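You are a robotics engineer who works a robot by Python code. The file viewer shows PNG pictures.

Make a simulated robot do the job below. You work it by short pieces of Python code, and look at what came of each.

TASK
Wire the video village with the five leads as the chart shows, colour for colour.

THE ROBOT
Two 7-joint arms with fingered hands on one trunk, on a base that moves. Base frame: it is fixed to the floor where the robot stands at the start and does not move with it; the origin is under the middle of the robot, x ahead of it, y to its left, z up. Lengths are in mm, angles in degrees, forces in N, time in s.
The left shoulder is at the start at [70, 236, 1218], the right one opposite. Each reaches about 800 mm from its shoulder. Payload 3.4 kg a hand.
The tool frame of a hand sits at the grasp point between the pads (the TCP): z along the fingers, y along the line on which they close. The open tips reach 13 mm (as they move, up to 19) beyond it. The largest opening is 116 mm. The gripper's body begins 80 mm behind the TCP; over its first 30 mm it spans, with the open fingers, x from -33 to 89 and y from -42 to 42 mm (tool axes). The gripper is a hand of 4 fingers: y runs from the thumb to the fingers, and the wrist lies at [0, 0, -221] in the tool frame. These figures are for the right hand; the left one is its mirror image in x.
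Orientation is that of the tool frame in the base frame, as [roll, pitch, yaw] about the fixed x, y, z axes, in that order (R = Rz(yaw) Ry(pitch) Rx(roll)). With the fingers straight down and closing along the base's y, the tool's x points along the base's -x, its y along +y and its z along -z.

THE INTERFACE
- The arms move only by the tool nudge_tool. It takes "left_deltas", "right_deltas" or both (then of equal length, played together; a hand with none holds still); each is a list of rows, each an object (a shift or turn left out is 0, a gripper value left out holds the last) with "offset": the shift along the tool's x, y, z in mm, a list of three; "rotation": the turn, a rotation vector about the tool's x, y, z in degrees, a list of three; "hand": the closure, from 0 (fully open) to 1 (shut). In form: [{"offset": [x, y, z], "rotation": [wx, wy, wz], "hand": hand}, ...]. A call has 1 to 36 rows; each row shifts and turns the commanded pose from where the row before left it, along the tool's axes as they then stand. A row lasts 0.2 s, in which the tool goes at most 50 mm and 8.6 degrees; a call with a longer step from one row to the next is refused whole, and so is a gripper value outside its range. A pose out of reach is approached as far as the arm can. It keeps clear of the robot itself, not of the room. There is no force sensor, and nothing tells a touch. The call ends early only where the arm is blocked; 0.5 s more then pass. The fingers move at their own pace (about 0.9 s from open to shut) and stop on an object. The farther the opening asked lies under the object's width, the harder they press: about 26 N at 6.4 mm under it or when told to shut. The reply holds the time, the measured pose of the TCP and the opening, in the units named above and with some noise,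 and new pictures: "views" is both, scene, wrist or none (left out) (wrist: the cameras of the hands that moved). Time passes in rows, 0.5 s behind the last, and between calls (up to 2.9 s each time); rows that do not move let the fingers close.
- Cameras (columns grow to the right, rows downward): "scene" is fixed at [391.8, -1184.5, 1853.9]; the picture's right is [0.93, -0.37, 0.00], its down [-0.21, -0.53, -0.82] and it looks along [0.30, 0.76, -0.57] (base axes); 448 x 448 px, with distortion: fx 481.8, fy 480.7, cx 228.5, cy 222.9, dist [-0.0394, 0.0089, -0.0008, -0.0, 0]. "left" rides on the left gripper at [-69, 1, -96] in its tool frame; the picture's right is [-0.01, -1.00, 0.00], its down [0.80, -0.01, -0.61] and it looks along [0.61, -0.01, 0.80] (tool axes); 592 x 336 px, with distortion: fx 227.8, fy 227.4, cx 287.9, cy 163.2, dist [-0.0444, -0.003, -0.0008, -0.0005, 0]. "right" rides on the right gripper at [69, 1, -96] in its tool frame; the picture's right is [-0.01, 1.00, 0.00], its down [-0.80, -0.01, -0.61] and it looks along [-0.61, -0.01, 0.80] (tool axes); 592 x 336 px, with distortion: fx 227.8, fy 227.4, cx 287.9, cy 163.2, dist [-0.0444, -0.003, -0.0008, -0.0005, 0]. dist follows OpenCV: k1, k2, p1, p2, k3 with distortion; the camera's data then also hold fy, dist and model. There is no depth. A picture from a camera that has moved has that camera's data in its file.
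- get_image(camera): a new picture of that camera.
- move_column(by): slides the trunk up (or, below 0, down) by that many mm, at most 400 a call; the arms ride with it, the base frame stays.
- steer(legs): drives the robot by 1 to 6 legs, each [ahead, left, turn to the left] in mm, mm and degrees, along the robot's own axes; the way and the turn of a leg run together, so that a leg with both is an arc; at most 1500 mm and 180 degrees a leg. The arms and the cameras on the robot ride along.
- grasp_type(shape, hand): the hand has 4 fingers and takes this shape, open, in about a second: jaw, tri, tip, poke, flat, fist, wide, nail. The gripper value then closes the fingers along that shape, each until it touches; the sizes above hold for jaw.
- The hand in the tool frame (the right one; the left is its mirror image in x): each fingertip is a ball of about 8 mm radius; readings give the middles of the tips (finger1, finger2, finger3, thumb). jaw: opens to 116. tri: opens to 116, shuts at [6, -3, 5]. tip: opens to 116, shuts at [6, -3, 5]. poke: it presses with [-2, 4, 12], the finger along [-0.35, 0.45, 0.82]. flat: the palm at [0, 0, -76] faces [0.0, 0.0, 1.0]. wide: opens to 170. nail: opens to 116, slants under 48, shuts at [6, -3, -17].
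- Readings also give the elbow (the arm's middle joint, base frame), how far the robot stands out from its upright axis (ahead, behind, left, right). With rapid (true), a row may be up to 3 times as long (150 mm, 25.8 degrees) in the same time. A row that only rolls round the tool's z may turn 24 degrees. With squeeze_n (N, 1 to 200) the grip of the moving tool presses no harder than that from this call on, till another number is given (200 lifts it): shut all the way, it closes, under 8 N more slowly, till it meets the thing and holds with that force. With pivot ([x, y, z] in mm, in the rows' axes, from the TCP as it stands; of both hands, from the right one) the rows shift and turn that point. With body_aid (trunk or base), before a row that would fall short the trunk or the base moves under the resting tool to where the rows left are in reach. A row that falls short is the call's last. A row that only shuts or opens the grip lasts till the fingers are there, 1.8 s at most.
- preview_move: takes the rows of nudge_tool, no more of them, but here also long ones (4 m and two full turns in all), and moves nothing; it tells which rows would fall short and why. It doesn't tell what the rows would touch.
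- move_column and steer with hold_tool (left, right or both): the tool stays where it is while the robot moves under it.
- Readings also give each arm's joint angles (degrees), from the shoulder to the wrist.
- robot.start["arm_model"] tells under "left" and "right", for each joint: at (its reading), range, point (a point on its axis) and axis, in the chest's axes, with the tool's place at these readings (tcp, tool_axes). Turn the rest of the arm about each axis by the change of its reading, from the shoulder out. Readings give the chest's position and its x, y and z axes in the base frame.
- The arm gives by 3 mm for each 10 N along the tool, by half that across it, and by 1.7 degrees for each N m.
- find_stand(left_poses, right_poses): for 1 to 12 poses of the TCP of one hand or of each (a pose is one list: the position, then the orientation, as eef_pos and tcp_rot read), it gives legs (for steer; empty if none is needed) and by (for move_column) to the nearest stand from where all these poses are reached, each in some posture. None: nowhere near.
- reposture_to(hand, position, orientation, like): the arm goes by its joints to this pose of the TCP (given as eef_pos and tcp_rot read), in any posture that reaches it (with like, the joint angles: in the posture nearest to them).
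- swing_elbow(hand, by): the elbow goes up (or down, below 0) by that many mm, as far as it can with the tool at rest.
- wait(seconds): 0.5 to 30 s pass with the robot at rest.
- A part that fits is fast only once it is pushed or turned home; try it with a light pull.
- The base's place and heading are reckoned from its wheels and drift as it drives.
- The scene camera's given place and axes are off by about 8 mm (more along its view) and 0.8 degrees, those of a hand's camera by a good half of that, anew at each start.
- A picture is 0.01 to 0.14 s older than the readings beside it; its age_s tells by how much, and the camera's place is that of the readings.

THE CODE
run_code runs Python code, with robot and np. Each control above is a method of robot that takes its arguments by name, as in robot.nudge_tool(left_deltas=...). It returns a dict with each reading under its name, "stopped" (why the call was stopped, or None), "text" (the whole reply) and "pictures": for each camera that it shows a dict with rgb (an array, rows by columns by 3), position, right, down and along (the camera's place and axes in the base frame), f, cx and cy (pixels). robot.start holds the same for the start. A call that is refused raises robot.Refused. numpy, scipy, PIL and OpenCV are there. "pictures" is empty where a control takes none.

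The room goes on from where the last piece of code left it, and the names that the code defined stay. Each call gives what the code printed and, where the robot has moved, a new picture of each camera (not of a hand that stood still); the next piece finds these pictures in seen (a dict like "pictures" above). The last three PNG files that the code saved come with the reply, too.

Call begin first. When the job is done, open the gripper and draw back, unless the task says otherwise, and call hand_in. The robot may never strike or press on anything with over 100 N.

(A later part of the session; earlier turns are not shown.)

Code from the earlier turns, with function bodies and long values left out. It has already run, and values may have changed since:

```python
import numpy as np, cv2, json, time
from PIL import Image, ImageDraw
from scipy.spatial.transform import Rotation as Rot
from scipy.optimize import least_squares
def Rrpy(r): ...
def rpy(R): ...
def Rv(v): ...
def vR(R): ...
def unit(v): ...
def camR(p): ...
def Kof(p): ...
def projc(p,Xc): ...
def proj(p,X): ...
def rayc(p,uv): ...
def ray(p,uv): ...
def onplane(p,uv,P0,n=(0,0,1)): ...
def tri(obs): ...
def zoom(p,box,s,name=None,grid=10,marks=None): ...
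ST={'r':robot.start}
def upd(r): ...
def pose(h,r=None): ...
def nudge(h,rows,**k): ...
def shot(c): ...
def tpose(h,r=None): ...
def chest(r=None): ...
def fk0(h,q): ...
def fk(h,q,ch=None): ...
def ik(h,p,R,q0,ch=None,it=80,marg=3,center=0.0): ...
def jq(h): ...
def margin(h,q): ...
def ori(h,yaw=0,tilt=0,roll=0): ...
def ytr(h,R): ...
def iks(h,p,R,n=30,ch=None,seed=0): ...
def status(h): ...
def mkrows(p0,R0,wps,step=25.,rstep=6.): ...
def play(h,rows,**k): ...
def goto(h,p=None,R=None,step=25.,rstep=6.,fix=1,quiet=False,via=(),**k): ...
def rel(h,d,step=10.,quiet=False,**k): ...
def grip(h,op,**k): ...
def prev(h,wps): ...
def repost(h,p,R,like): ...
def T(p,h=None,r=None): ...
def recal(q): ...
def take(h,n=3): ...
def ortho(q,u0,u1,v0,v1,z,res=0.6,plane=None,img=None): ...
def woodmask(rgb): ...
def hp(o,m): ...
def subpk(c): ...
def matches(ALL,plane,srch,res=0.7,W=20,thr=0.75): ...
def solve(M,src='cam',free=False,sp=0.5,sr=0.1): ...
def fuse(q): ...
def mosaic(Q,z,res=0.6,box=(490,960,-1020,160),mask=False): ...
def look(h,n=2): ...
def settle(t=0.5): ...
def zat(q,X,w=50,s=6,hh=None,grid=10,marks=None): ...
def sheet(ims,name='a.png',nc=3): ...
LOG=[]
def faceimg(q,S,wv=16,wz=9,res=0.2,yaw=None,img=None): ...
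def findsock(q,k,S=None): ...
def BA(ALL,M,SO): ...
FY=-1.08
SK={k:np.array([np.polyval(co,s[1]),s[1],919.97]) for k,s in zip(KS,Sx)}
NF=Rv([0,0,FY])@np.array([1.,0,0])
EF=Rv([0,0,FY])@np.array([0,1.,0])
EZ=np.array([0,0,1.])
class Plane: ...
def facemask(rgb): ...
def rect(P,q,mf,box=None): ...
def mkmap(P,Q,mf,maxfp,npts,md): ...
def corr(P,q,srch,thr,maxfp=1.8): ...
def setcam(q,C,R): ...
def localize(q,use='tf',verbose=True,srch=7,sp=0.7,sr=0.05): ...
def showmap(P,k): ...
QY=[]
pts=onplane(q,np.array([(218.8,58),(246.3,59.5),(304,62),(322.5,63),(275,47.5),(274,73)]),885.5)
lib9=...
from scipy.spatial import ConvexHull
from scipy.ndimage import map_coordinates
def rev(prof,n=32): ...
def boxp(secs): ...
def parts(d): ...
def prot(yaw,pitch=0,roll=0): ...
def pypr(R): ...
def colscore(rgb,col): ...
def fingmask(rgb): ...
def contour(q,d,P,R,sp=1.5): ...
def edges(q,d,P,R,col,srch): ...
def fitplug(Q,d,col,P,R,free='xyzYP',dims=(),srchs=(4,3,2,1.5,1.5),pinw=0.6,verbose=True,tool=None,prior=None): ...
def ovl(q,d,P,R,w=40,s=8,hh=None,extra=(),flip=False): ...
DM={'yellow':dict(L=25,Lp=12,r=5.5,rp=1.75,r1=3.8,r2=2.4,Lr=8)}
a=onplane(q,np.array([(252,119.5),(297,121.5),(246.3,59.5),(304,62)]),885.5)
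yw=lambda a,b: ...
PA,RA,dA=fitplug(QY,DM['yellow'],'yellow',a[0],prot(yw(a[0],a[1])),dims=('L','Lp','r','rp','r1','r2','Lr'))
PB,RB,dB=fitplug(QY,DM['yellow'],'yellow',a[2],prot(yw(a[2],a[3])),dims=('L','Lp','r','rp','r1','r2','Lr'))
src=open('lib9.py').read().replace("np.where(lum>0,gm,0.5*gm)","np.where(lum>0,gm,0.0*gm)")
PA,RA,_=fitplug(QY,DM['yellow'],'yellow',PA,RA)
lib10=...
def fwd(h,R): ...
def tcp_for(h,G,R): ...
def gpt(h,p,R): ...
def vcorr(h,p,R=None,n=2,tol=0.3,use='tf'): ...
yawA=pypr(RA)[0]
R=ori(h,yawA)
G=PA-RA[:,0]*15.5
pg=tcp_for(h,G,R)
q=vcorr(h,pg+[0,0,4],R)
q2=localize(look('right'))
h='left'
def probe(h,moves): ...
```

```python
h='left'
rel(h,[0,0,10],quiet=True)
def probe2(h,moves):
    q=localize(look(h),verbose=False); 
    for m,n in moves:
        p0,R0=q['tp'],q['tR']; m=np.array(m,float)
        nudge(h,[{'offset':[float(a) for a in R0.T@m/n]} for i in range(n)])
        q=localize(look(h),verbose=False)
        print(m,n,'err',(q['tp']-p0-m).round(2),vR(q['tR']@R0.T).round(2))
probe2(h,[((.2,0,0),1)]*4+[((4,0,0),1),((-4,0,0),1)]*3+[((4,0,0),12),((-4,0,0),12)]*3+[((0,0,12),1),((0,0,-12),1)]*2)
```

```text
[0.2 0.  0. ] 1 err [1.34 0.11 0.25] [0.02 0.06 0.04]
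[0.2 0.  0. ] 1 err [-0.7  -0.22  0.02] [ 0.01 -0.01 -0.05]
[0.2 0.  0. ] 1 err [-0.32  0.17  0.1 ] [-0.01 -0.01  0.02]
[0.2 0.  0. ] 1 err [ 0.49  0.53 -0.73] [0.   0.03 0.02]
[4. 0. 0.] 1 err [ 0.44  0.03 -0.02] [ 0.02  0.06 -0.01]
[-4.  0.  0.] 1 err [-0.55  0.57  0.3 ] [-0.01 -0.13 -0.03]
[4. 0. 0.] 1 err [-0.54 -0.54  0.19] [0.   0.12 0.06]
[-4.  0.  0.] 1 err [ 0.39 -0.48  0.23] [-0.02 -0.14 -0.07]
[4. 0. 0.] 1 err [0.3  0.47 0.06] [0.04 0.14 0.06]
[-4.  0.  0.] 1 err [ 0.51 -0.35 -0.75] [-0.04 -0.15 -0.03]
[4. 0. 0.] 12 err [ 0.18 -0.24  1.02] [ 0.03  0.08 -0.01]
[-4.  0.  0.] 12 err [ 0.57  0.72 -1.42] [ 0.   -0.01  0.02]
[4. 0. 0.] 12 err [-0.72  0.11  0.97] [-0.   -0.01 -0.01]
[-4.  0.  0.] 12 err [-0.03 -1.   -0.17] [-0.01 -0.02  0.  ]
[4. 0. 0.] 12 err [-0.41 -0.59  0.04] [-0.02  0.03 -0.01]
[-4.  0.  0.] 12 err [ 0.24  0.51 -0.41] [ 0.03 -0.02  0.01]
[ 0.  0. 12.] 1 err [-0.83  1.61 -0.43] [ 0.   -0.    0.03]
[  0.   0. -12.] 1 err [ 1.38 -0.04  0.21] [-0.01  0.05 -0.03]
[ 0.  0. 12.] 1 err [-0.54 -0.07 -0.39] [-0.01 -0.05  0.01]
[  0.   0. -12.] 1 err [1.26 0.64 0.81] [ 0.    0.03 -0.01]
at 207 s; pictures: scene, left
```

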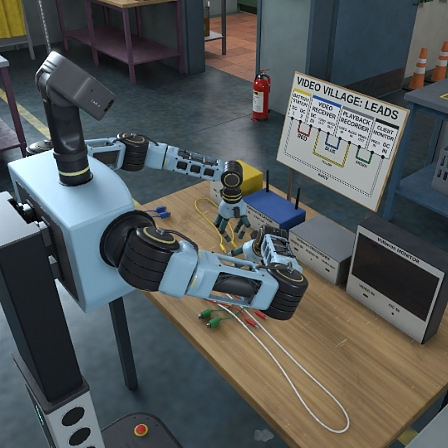

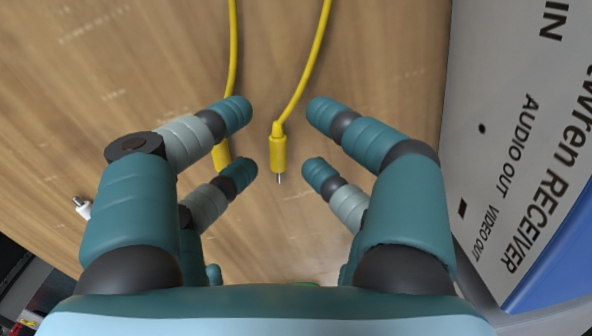

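```python
lib11 = r'''
KF={}
def kreset(h,q=None):
    p,R=(q['tp'],q['tR']) if q is not None else tpose(h)
    KF[h]=dict(p=p.copy(),R=R.copy(),v=0.45**2 if q is not None else 0.7**2)
def kupd(h,q):
    k=KF[h]; e=q['tp']-k['p']
    if np.linalg.norm(e)>3.5+3*k['v']**.5: print('jump',e); kreset(h,q); return
    g=k['v']/(k['v']+0.42**2); k['p']=k['p']+g*e; k['v']*=1-g; k['R']=q['tR'].copy()
def mv(h,p=None,R=None,d=None,step=8.,rstep=4.,obs=True,upd_=True,use='tf',verbose=True,**kw):
    k=KF[h]; p=k['p'] if p is None else np.array(p,float)
    if d is not None: p=p+np.array(d,float)
    R1=k['R'] if R is None or np.linalg.norm(vR(k['R'].T@R))<0.45 else R
    L=np.linalg.norm(p-k['p']); A=np.linalg.norm(vR(k['R'].T@R1))
    r=play(h,mkrows(k['p'],k['R'],[(p,R1)],step,rstep)+[{}],**kw)
    k['p']=p.copy(); k['R']=R1; k['v']+=(0.15+0.015*L+0.03*A)**2
    if obs:
        q=localize(look(h),use,verbose=False)
        if verbose: print(h,'at',q['tp'].round(2),ytr(h,q['tR']).round(1),'err',(q['tp']-p).round(2),q['loc'][1],'open',ST['r'][h+'_opening'])
        if upd_: kupd(h,q)
        return q
'''
open('lib11.py','w').write(lib11); exec(lib11)
h='left'; kreset(h,localize(look(h)))
q=mv(h,pg+[0,0,8],R); q=mv(h,pg+[0,0,4]); q=mv(h,pg+[0,0,1.0])
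q2=localize(look('right')); i1=zat(q2,G,50,8,40)
r=grip(h,0,squeeze_n=15); print(r['left_opening'],r['left_fingertips'])
q=localize(look(h)); q2=localize(look('right'))
sheet([i1,zat(q2,G,50,8,40),ovl(q,DM['yellow'],PA,RA,50,8,50)],nc=2)
```

```text
loc left [ 0.38 -0.55 -1.21 -0.03  0.02 -0.06] [77, 18] 0.11 tcp [ 836.09 -287.01  916.66] [-108.44   -0.19    0.46]
left at [ 833.2  -291.28  899.91] [-107.9    0.1   -0.3] err [-0.72 -1.58 -0.89] [68, 15] open 25.9
left at [ 833.12 -290.43  896.8 ] [-107.9    0.1   -0.2] err [-0.8  -0.73  0.  ] [66, 12] open 25.9
left at [ 834.03 -290.    893.78] [-107.9    0.1   -0.2] err [ 0.12 -0.3  -0.02] [60, 12] open 25.9
loc right [-0.4   0.18  0.3   0.05 -0.04  0.04] [34, 9] 0.12 tcp [ 790.64 -420.35  921.04] [71.53 39.96 -0.31]
0.0 [[-19.0, 7.9, 5.9], [18.8, 10.8, 3.4], [18.5, -10.6, 4.6], [-19.0, -7.6, 4.8]]
loc left [-0.34 -1.14 -0.04  0.04  0.05 -0.05] [66, 12] 0.12 tcp [ 833.85 -290.    894.64] [-107.93    0.03   -0.25]
loc right [-0.37  0.18  0.21  0.06 -0.05  0.04] [37, 9] 0.12 tcp [ 790.46 -420.33  920.98] [71.54 39.97 -0.32]
at 211 s; pictures: scene, left, a.png
```

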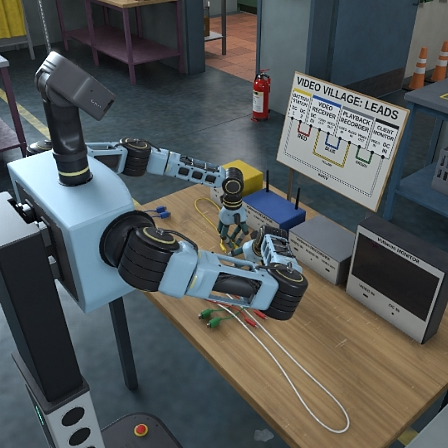

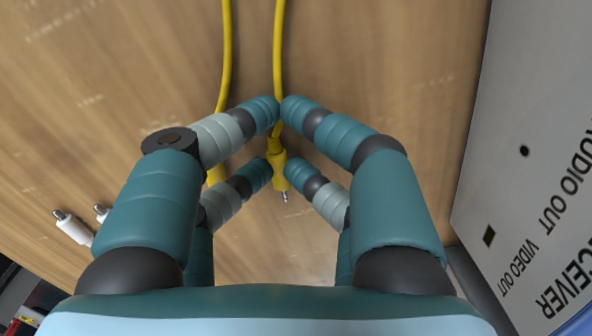

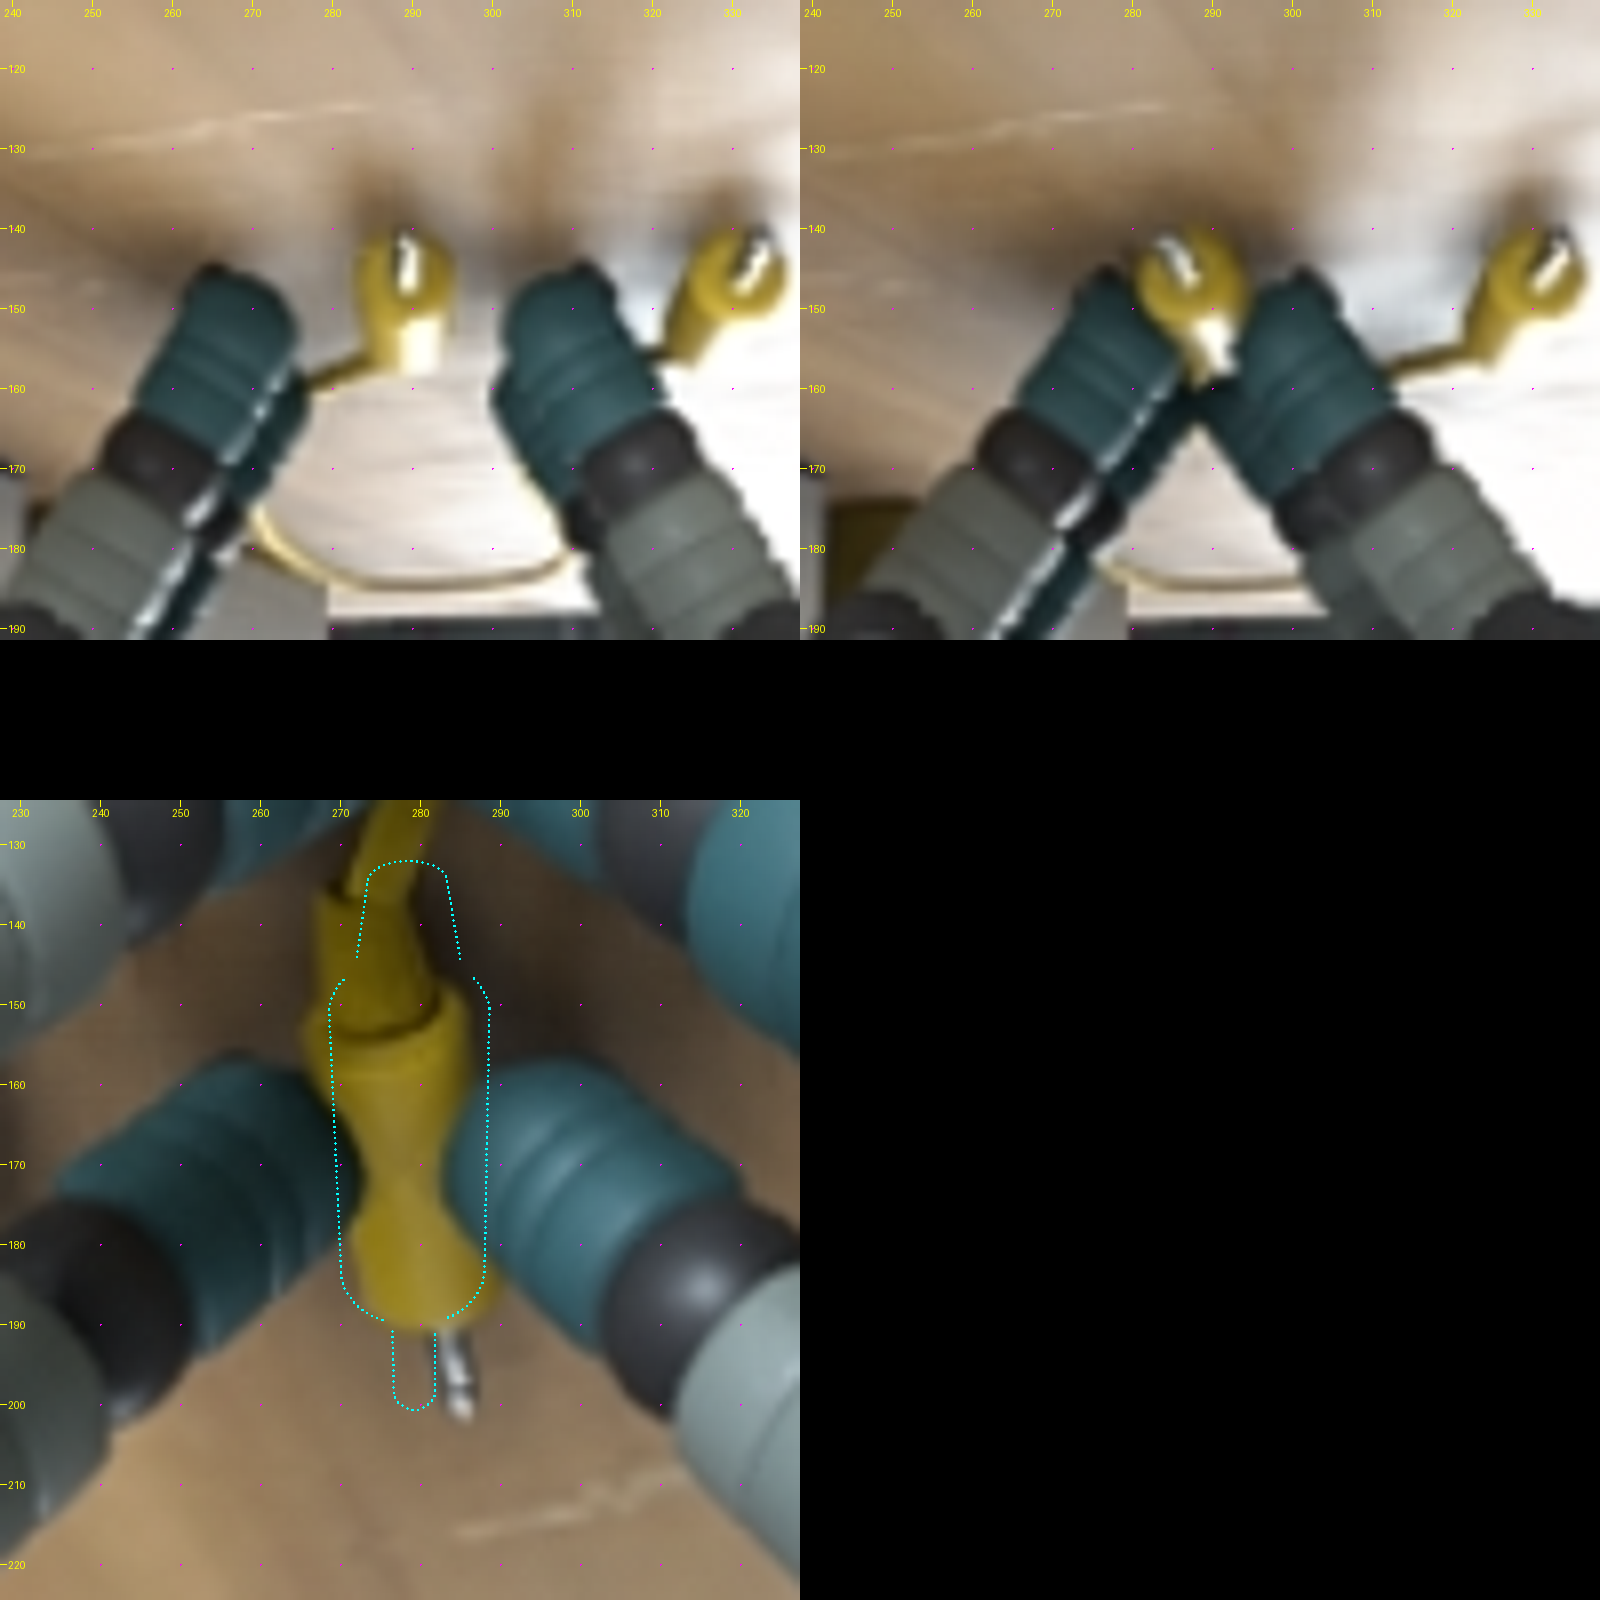

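```python
q=mv(h,d=[0,0,10],step=4); q2=localize(look('right')); print(ST['r']['left_fingertips'])
a=[zat(q2,G+[0,0,10],50,8,40),zat(q,G+[0,0,10],50,8,40)]
settle(5); q=localize(look(h)); q2=localize(look('right')); print(ST['r']['left_fingertips'])
sheet(a+[zat(q2,G+[0,0,10],50,8,40),zat(q,G+[0,0,10],50,8,40)],nc=2)
```

```text
left at [ 833.92 -288.87  904.17] [-108.     0.1   -0.2] err [-0.05  0.96  0.37] [71, 16] open 0.0
loc right [-0.19 -0.28  0.84  0.03 -0.01  0.08] [35, 9] 0.13 tcp [ 790.6  -420.64  921.18] [71.56 39.93 -0.28]
[[-19.0, 7.9, 5.9], [19.2, 11.3, 4.6], [18.5, -10.6, 4.6], [-18.3, -7.7, 6.1]]
loc left [-0.05 -0.1  -0.91 -0.    0.05 -0.06] [74, 17] 0.15 tcp [ 833.82 -288.67  904.16] [-107.95    0.07   -0.23]
loc right [-0.05 -0.2   0.65  0.05 -0.04  0.07] [34, 10] 0.12 tcp [ 790.61 -420.4   920.99] [71.56 39.96 -0.31]
[[-19.0, 7.9, 5.9], [19.2, 11.3, 4.6], [18.5, -10.6, 4.6], [-18.3, -7.7, 6.1]]
at 217 s; pictures: scene, left, a.png
```

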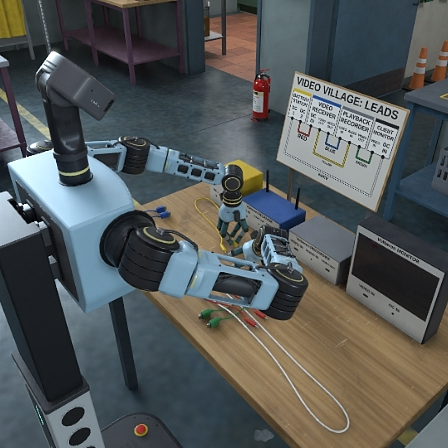

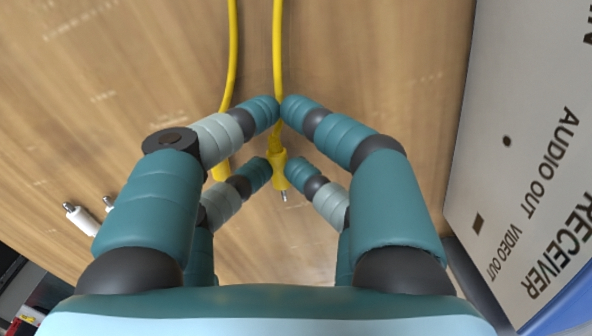

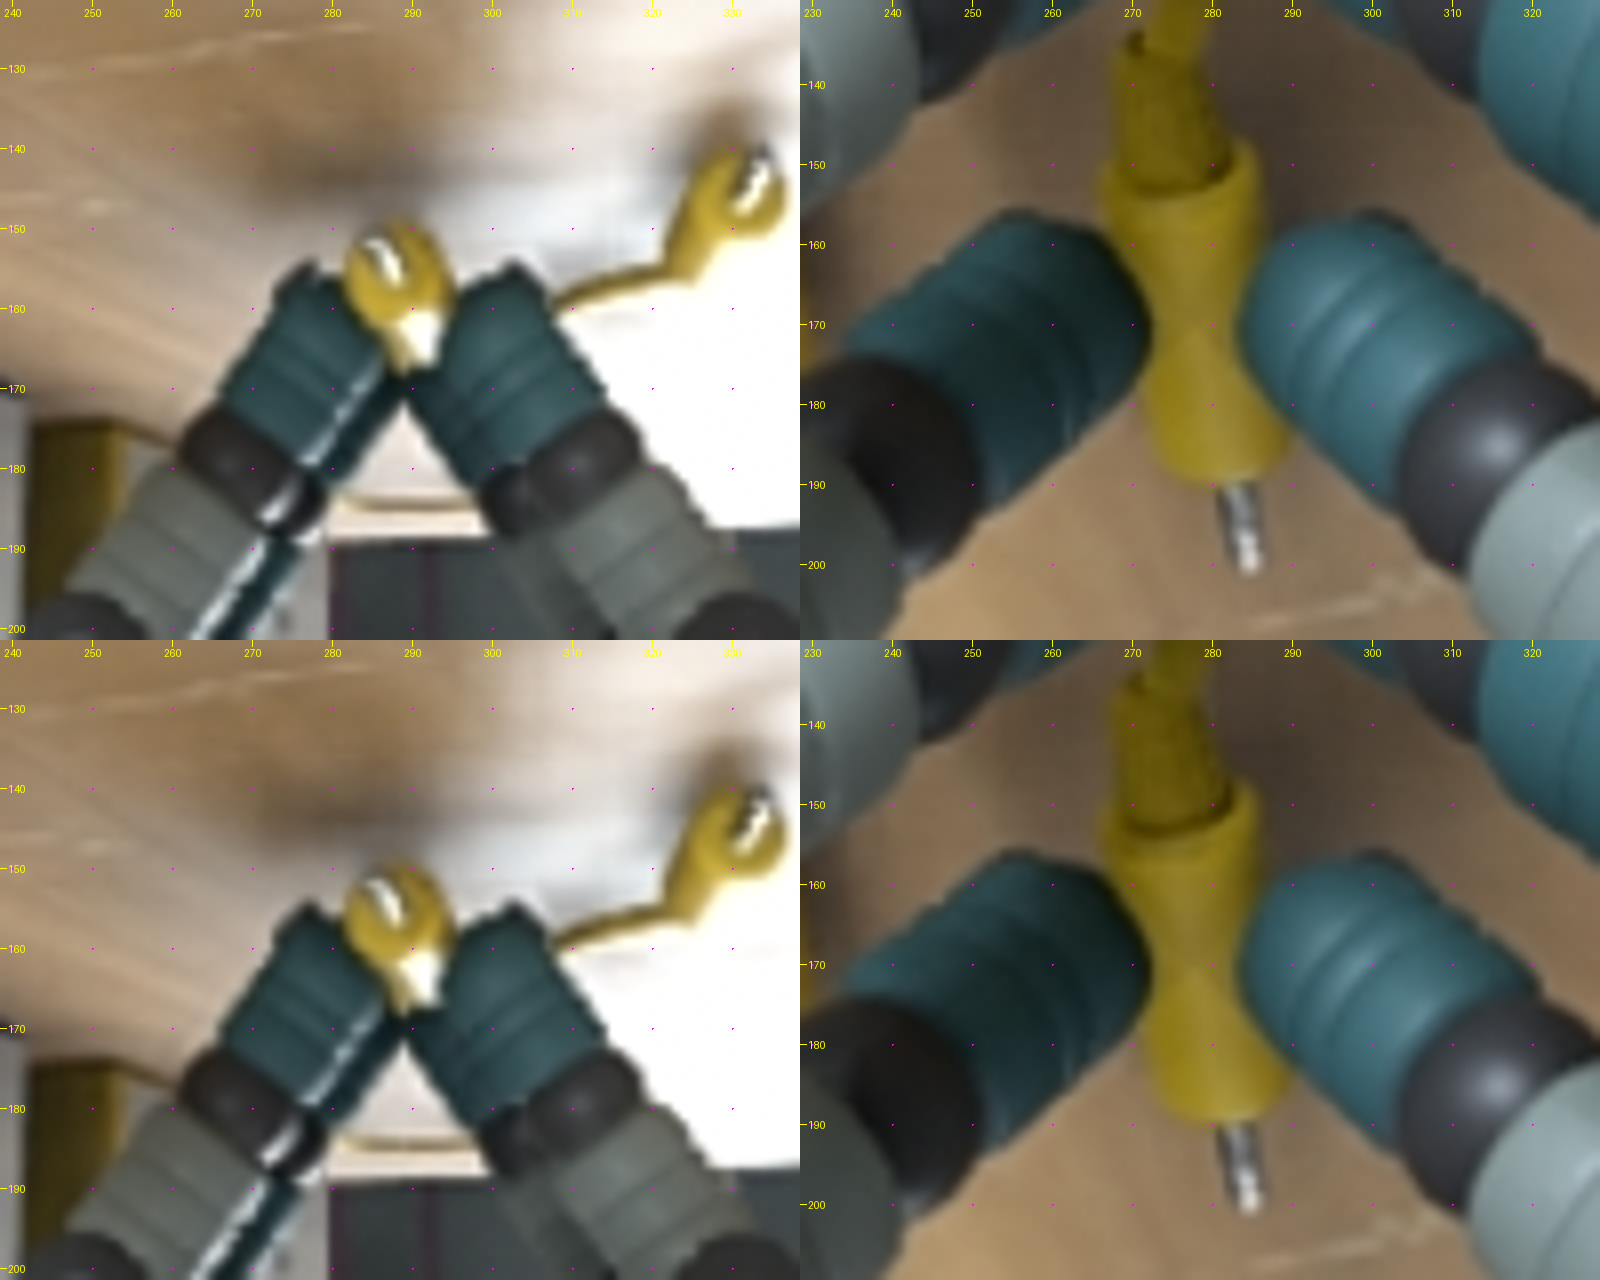

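```python
def obspose(h,k,lat=105,back=90,z=960,yaw=80,tilt=35):
    s=1 if h=='right' else -1
    p=SK[k]-back*NF-s*lat*EF; p[2]=z
    return p,ori(h,FY+s*yaw,tilt)
p,Ro=obspose('right','rxa',lat=125)
goto('right',p,Ro,fix=0,via=[((800,-440,965),ori('right',75,38))])
h='left'
mv(h,d=[0,0,25],obs=False)
R=ori(h,FY-7); Gt=SK['rxa']-NF*90+[0,0,4.7]
q=mv(h,tcp_for(h,Gt,R),R,step=10,rstep=5)
q2=localize(look('right'))
sheet([zat(q,Gt,50,8,40),zat(q2,Gt,50,8,40)])
```

```text
right p [ 841.3 -428.9  964.2] ytr [79.5 35.1  0.4] open 115.5 q [68.0, 23.2, -82.3, 65.6, 97.4, -54.3, -137.1] elb [ 575. -736. 1203.] chest [ 266. -417. 1298.] t 218.9
left at [ 827.9  -302.99  929.27] [-8.1  0.1  0.1] err [-0.15 -1.62  0.3 ] [75, 23] open 0.0
loc right [ 0.82 -0.18 -0.03  0.05 -0.12 -0.04] [52, 12] 0.14 tcp [ 841.54 -429.04  962.51] [79.32 35.11  0.2 ]
at 225 s; pictures: scene, right, left, a.png
```

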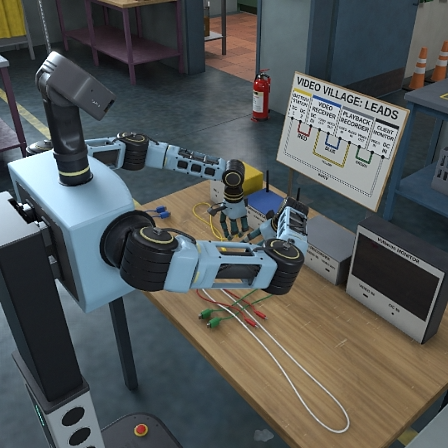

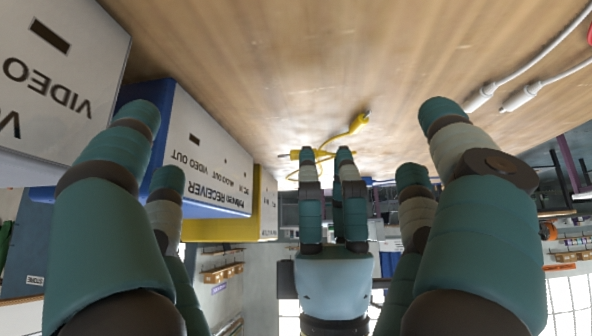

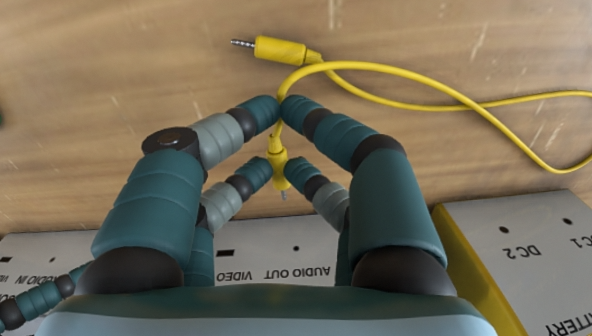

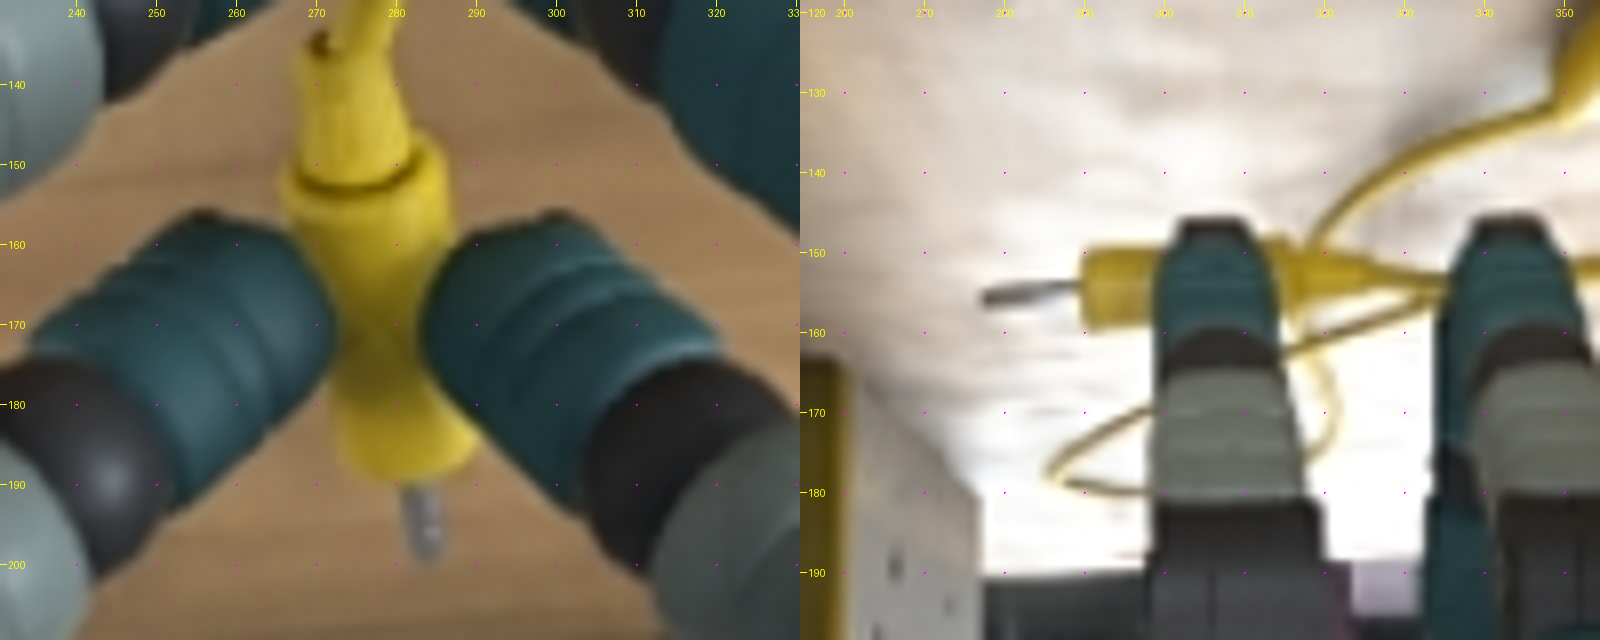

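```python
G0=gpt(h,q['tp'],q['tR'])-[0,0,4]
P,Rp,_=fitplug([q,q2],DM['yellow'],'yellow',G0+NF*15.5,prot(0),free='xyzYP')
print('in hand',q['tR'].T@(P-q['tp']),q['tR'].T@Rp[:,0])
marks=[proj(q2,q['tp']+q['tR']@np.array([x,0,z])) for x in (33,45) for z in (-20,-40,-60,-80,-100,-120,-140)]
sheet([ovl(q,DM['yellow'],P,Rp,45,9,40),ovl(q2,DM['yellow'],P,Rp,30,12,25),np.array(zoom(q2,(240,130,420,336),4,marks=marks))],nc=2)
```

```text
plug [ 863.04 -306.41  919.17] [-1.  -0.6  0. ] tip [ 877.03 -306.66  919.02] n [73, 54] res 0.3 sd [0.08 0.05 0.07 0.14 0.26] {}
in hand [35.26 -1.53 10.14] [ 0.99 -0.12  0.01]
at 225 s; pictures: a.png
```

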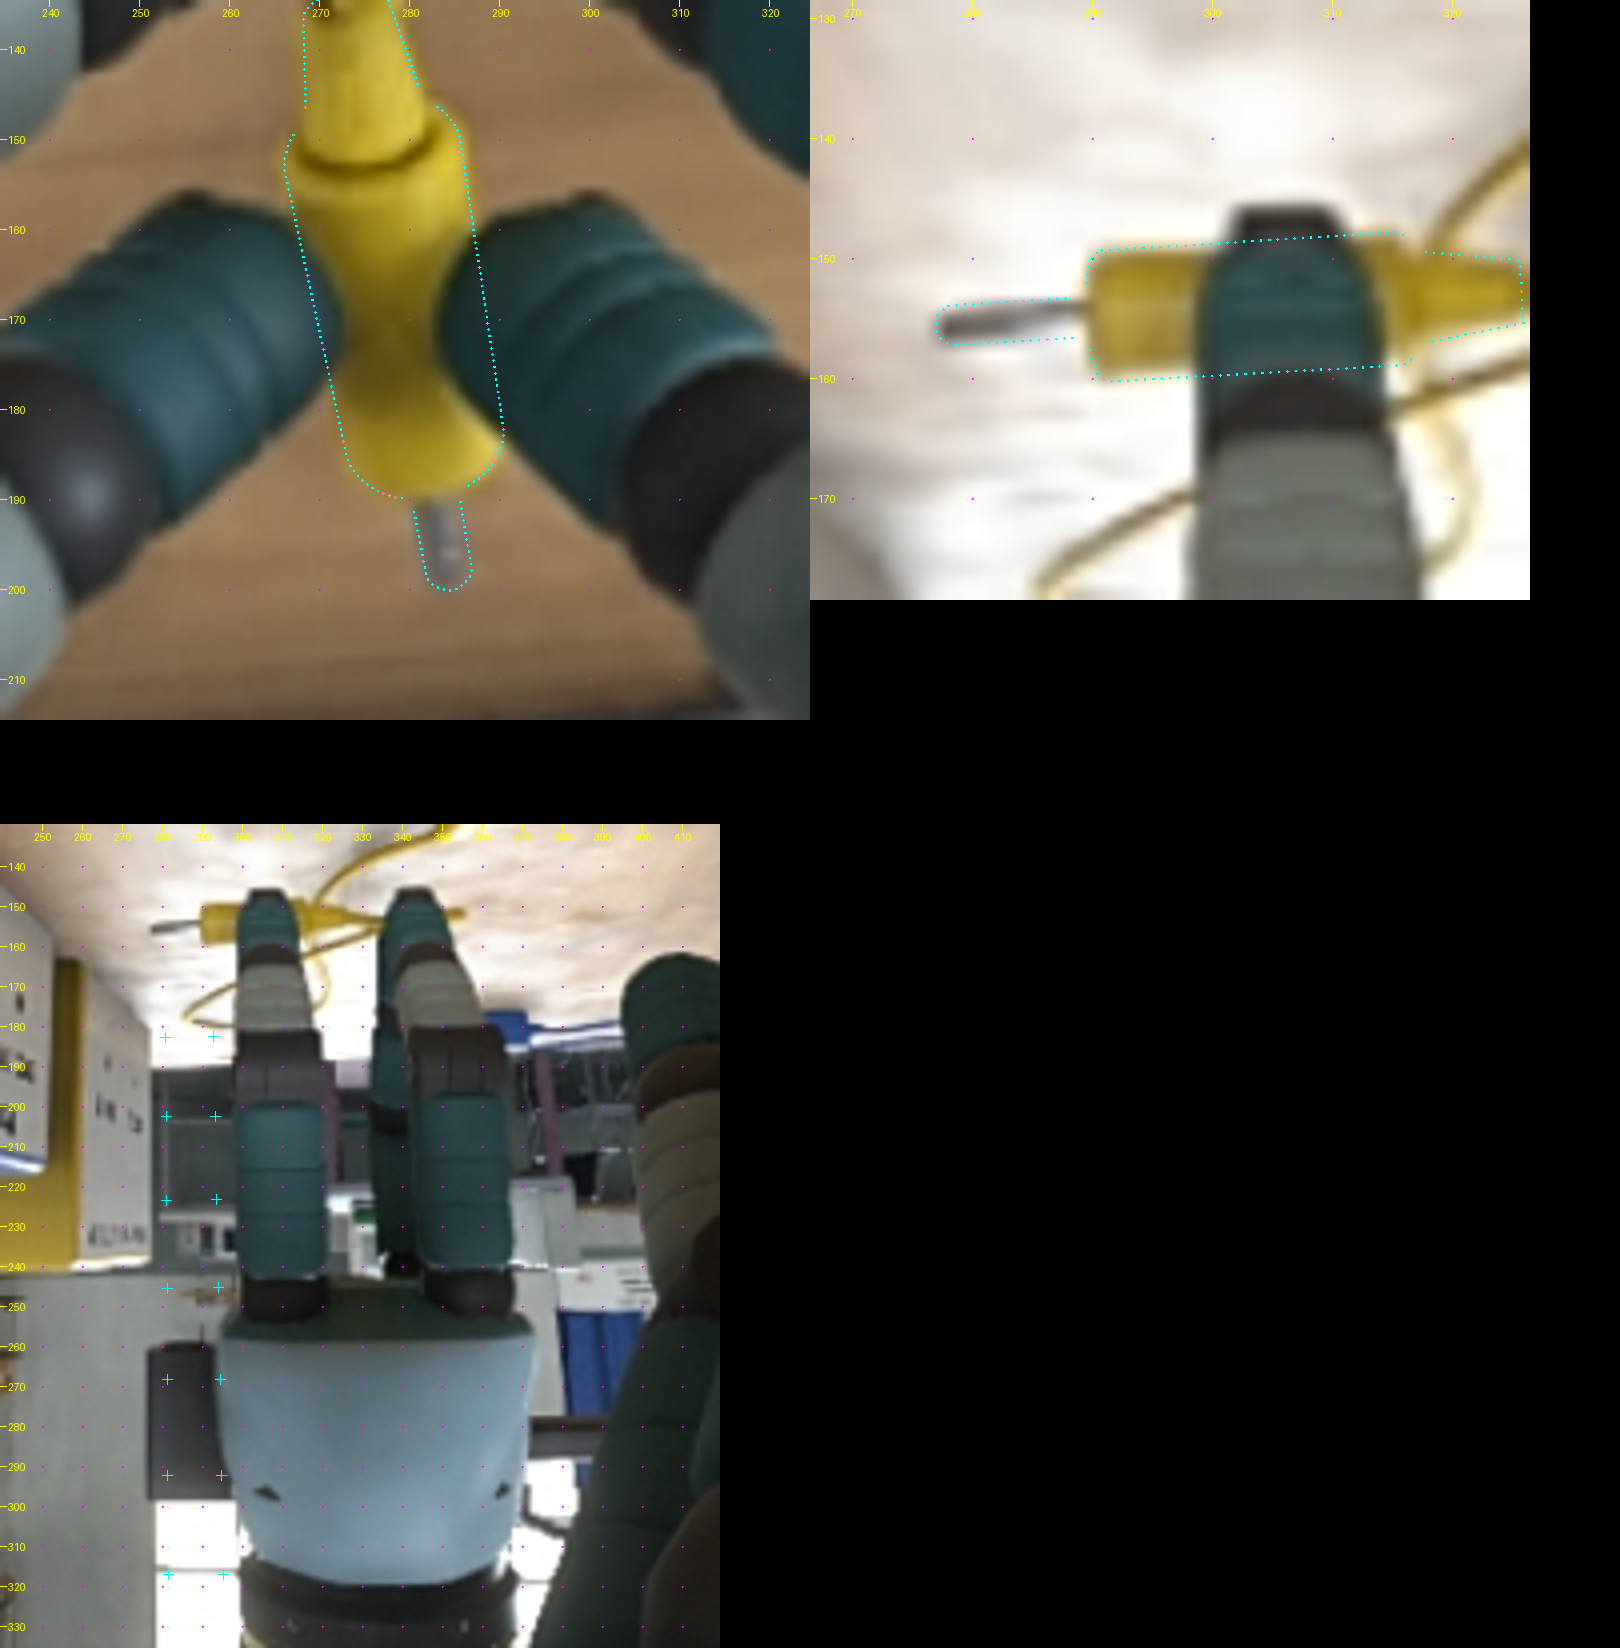

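```python
lib12 = r'''
HELD={}
def sethold(h,col,q,P,Rp): HELD[h]=dict(col=col,p=q['tR'].T@(P-q['tp']),R=q['tR'].T@Rp)
def heldpose(h,q): H=HELD[h]; return q['tp']+q['tR']@H['p'],q['tR']@H['R']
def sockrel(k,P,Rp,col):
    t=P+Rp[:,0]*DM[col]['Lp']-SK[k]; a=pypr(Rp); a[0]-=FY
    return np.array([t@NF,t@EF,t[2]]),a
def aim(h,k,depth,off=(0,0),R=None):
    H=HELD[h]; R=KF[h]['R'] if R is None else R
    return SK[k]+NF*depth+EF*off[0]+EZ*off[1]-R@(H['p']+H['R'][:,0]*DM[H['col']]['Lp'])
def other(h): return 'left' if h=='right' else 'right'
def meas(h,k,q,show=True,keep=False,free=None,srchs=(3,2,1.5,1.5),name='a.png'):
    q2=localize(look(other(h)),verbose=False); col=HELD[h]['col']; P0,R0=heldpose(h,q)
    free=free or ('xyzYP' if 'r' in DM[col] else 'xyzYPR')
    P,Rp,_=fitplug([q,q2],DM[col],col,P0,R0,free=free,srchs=srchs,verbose=False,pinw=0.4)
    a,b=sockrel(k,P0,R0,col); c,d=sockrel(k,P,Rp,col)
    print(' tip(depth,left,up) rigid',a.round(2),b.round(1),' fit',c.round(2),d.round(1),'obs',q2['loc'][1])
    if keep: sethold(h,col,q,P,Rp)
    if show: sheet([ovl(q,DM[col],P,Rp,45,9,40,extra=[SK[k]]),ovl(q2,DM[col],P,Rp,36,12,30,extra=[SK[k]])],name)
    return q2,P,Rp
'''
open('lib12.py','w').write(lib12); exec(lib12)
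sethold(h,'yellow',q,P,Rp); k='rxa'
for dep in [-25,-10,-5,-2]:
    q=mv(h,aim(h,k,dep)); q2,P,Rp=meas(h,k,q)
```

```text
left at [ 862.12 -300.87  931.34] [-8.1  0.1 -0.2] err [-0.59  0.72  1.12] [55, 17] open 0.0
 tip(depth,left,up) rigid [-25.61   0.65   1.14] [ 0.  -0.6 -0.4]  fit [-25.46   0.74   0.67] [ 0.2 -1.2 -0.4] obs [50, 12]
left at [ 877.61 -301.37  930.73] [-8.1  0.3 -0.1] err [-0.1   0.44  0.53] [52, 15] open 0.0
 tip(depth,left,up) rigid [-10.09   0.41   0.66] [-0.  -0.5 -0.3]  fit [-10.23   0.32   0.55] [-0.  -0.5 -0.3] obs [49, 12]
left at [ 882.34 -302.56  929.02] [-8.1  0.1 -0.2] err [-0.34 -0.68 -1.05] [47, 12] open 0.0
 tip(depth,left,up) rigid [-5.35 -0.66 -1.14] [ 0.  -0.6 -0.3]  fit [-5.52 -0.82 -1.25] [-0.1 -0.7 -0.3] obs [46, 11]
left at [ 884.42 -302.76  928.74] [-8.1  0.2 -0.1] err [-1.28 -0.8  -1.42] [47, 11] open 0.0
 tip(depth,left,up) rigid [-3.26 -0.84 -1.4 ] [ 0.  -0.6 -0.3]  fit [-3.29 -0.89 -1.62] [ 0.  -0.8 -0.3] obs [47, 12]
at 230 s; pictures: scene, left, a.png
```

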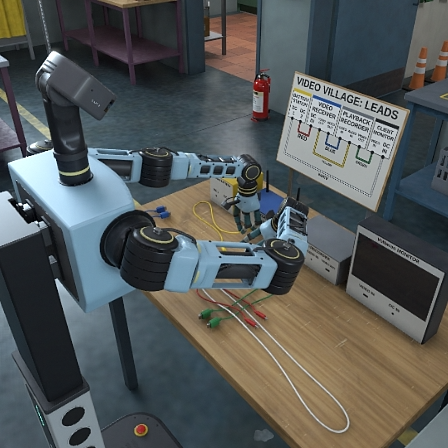

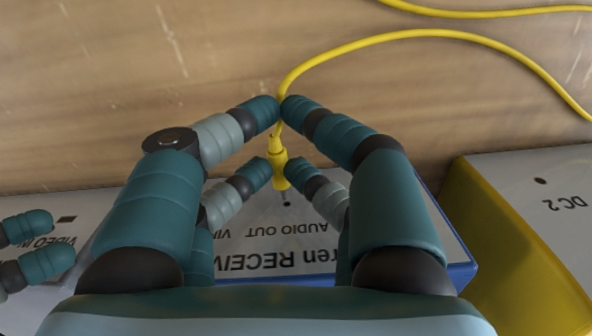

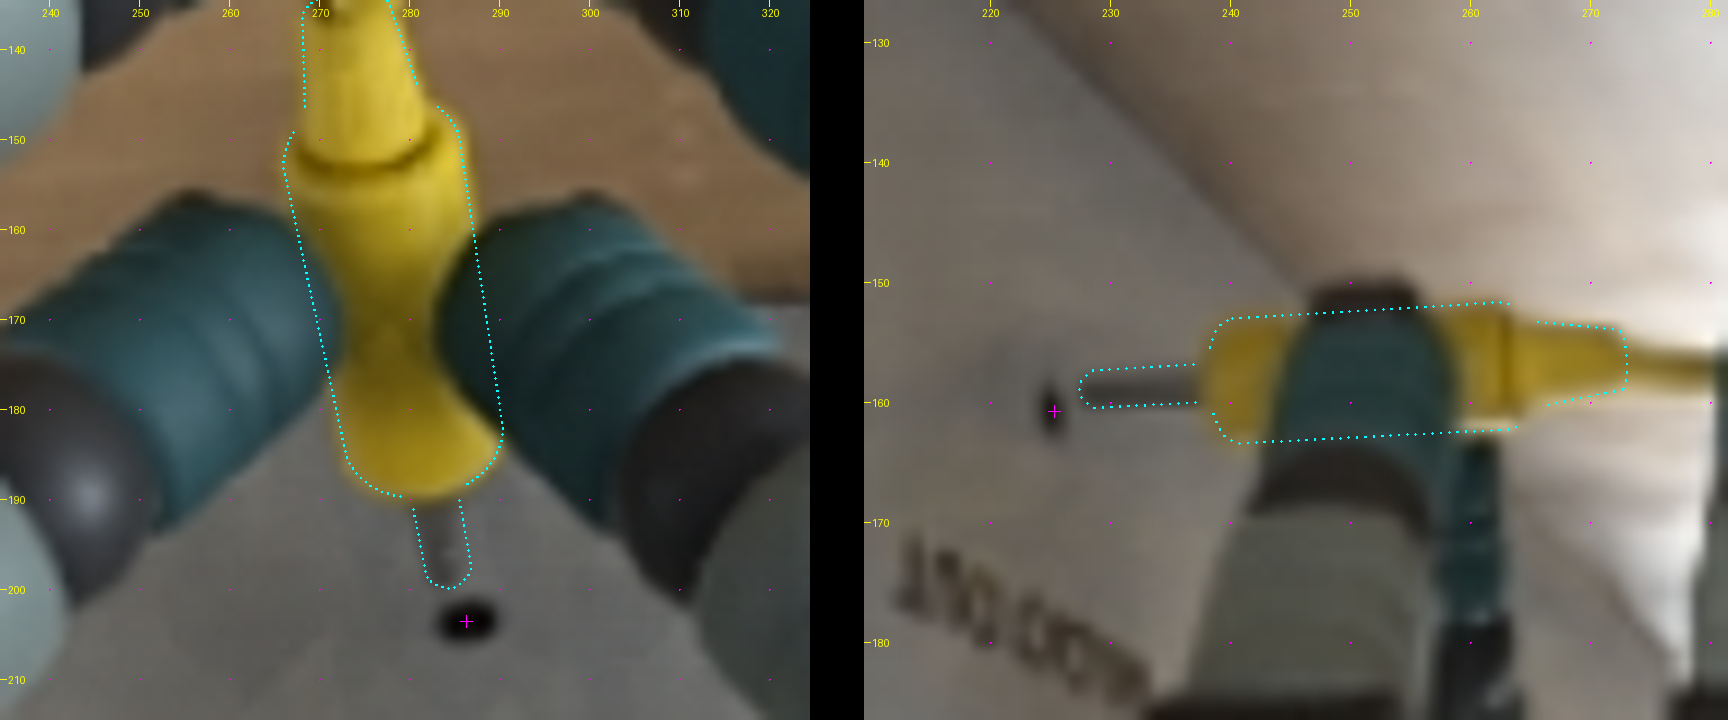

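```python
q=mv(h,d=-NF*8,upd_=False)
E=[];RD=[]
for i in range(30):
    q=mv(h,d=NF*(1.5 if i%2==0 else -1.5),upd_=False,verbose=False); E.append(q['tp']-KF[h]['p']); RD.append(tpose(h)[0]-q['tp'])
E=np.array(E);RD=np.array(RD); print(np.c_[E,RD])
for lag in [1,2,3,4,6,10]: print(lag,(E[lag:]-E[:-lag]).std(0))
print(np.corrcoef(np.diff(E,axis=0).ravel(),RD[:-1].ravel())[0,1],np.corrcoef(np.diff(E,axis=0).ravel(),RD[1:].ravel())[0,1])
```

```text
left at [ 873.87 -301.88  928.94] [-8.1  0.2 -0.1] err [-3.3   0.26 -0.63] [51, 15] open 0.0
[[-2.72 -0.42 -1.04  1.56  1.    0.26]
 [-1.45  0.1  -1.28  1.53  0.95  0.31]
 [-2.37  0.35 -1.42  1.07 -0.57  0.24]
 [-3.4   0.36 -1.11 -0.03  0.52  0.84]
 [-3.11  0.19 -1.18  0.89  0.71  0.4 ]
 [-1.89  0.43 -0.74  0.82  0.97  0.47]
 [-1.72 -0.2  -0.23  0.12  0.39  0.35]
 [-1.05 -0.85 -0.74  0.4   0.24  0.66]
 [-2.09 -0.51 -0.12  0.77  0.92 -0.56]
 [-1.38 -1.29 -0.13  0.16  0.54  0.26]
 [-1.71  0.02 -0.27  1.51  1.62 -0.51]
 [-0.96 -0.74 -0.59  1.    0.33  0.41]
 [-1.31  0.26 -0.68  0.25 -0.03 -0.1 ]
 [-2.02 -0.1  -0.09  1.04  0.12 -0.58]
 [-1.62  0.05 -0.11 -0.18 -0.53  0.04]
 [-1.88  0.31 -0.5  -0.44  1.48 -0.58]
 [-2.2  -0.28 -0.56 -0.41  0.57  0.28]
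 [-2.24  0.25 -0.94  0.12  1.48 -0.84]
 [-2.66 -0.57 -0.98 -0.82 -0.23 -0.  ]
 [-1.08 -0.57 -1.05 -0.8  -0.28 -0.03]
 [-2.53 -0.47 -1.05 -0.82 -0.26 -0.03]
 [-2.73  0.1  -0.37 -0.35  0.25 -1.01]
 [-3.16 -0.68 -0.34  0.88  0.04 -0.14]
 [-1.83 -0.07 -0.6  -0.21  0.73 -0.17]
 [-2.06 -0.41 -0.75  0.26  0.98  1.17]
 [-2.09 -0.1  -1.08  0.38  0.13  0.41]
 [-2.32 -0.72 -1.16  0.    0.61  0.68]
 [-1.17 -0.4  -0.56 -0.18 -0.1  -0.52]
 [-1.63 -0.06 -1.   -0.1   0.81 -0.48]
 [-1.76  0.49 -0.3   0.48  0.25  0.52]]
1 [0.77 0.56 0.36]
2 [0.85 0.5  0.43]
3 [0.93 0.68 0.51]
4 [0.76 0.66 0.57]
6 [0.97 0.74 0.58]
10 [0.97 0.6  0.65]
0.020052794324061842 0.07575264537582635
at 250 s; pictures: scene, left
```

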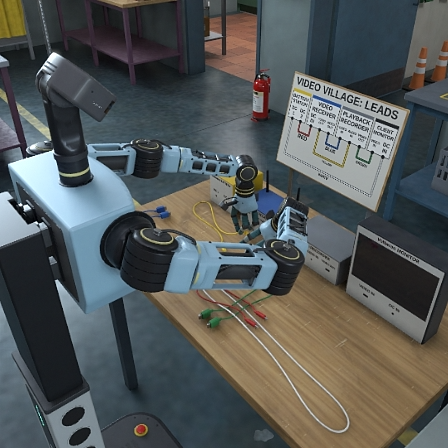

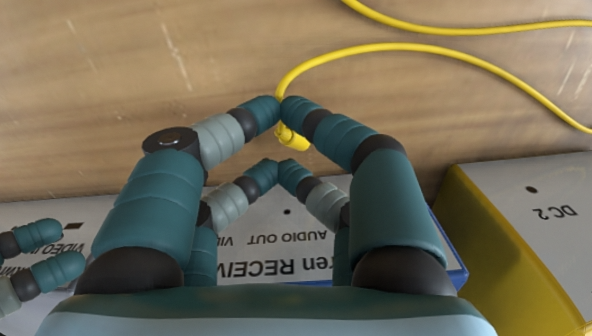

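```python
L=[q for q in LOG[-31:]]
print([ (q['tips'][1:3].round(1).tolist()) for q in L[::3]])
sheet([np.array(zoom(q,(250,125,310,210),3,grid=0)) for q in L[:30]],nc=10)
q2=look('right'); zoom(q2,(180,100,340,220),6,'b.png')
```

```text
[[[19.2, 11.3, 4.6], [18.5, -10.6, 4.6]], [[18.3, 5.8, 2.7], [18.7, -4.0, 3.4]], [[18.3, 5.8, 2.7], [18.7, -4.0, 3.4]], [[18.3, 5.8, 2.7], [18.7, -4.0, 3.4]], [[18.3, 5.8, 2.7], [18.7, -4.0, 3.4]], [[18.3, 5.8, 2.7], [18.7, -4.0, 3.4]], [[18.3, 5.8, 2.7], [18.7, -4.0, 3.4]], [[18.3, 5.8, 2.7], [18.7, -4.0, 3.4]], [[18.3, 5.8, 2.7], [18.7, -4.0, 3.4]], [[18.3, 5.8, 2.7], [18.7, -4.0, 3.4]], [[18.3, 5.8, 2.7], [18.7, -4.0, 3.4]]]
at 250 s; pictures: a.png, b.png
```

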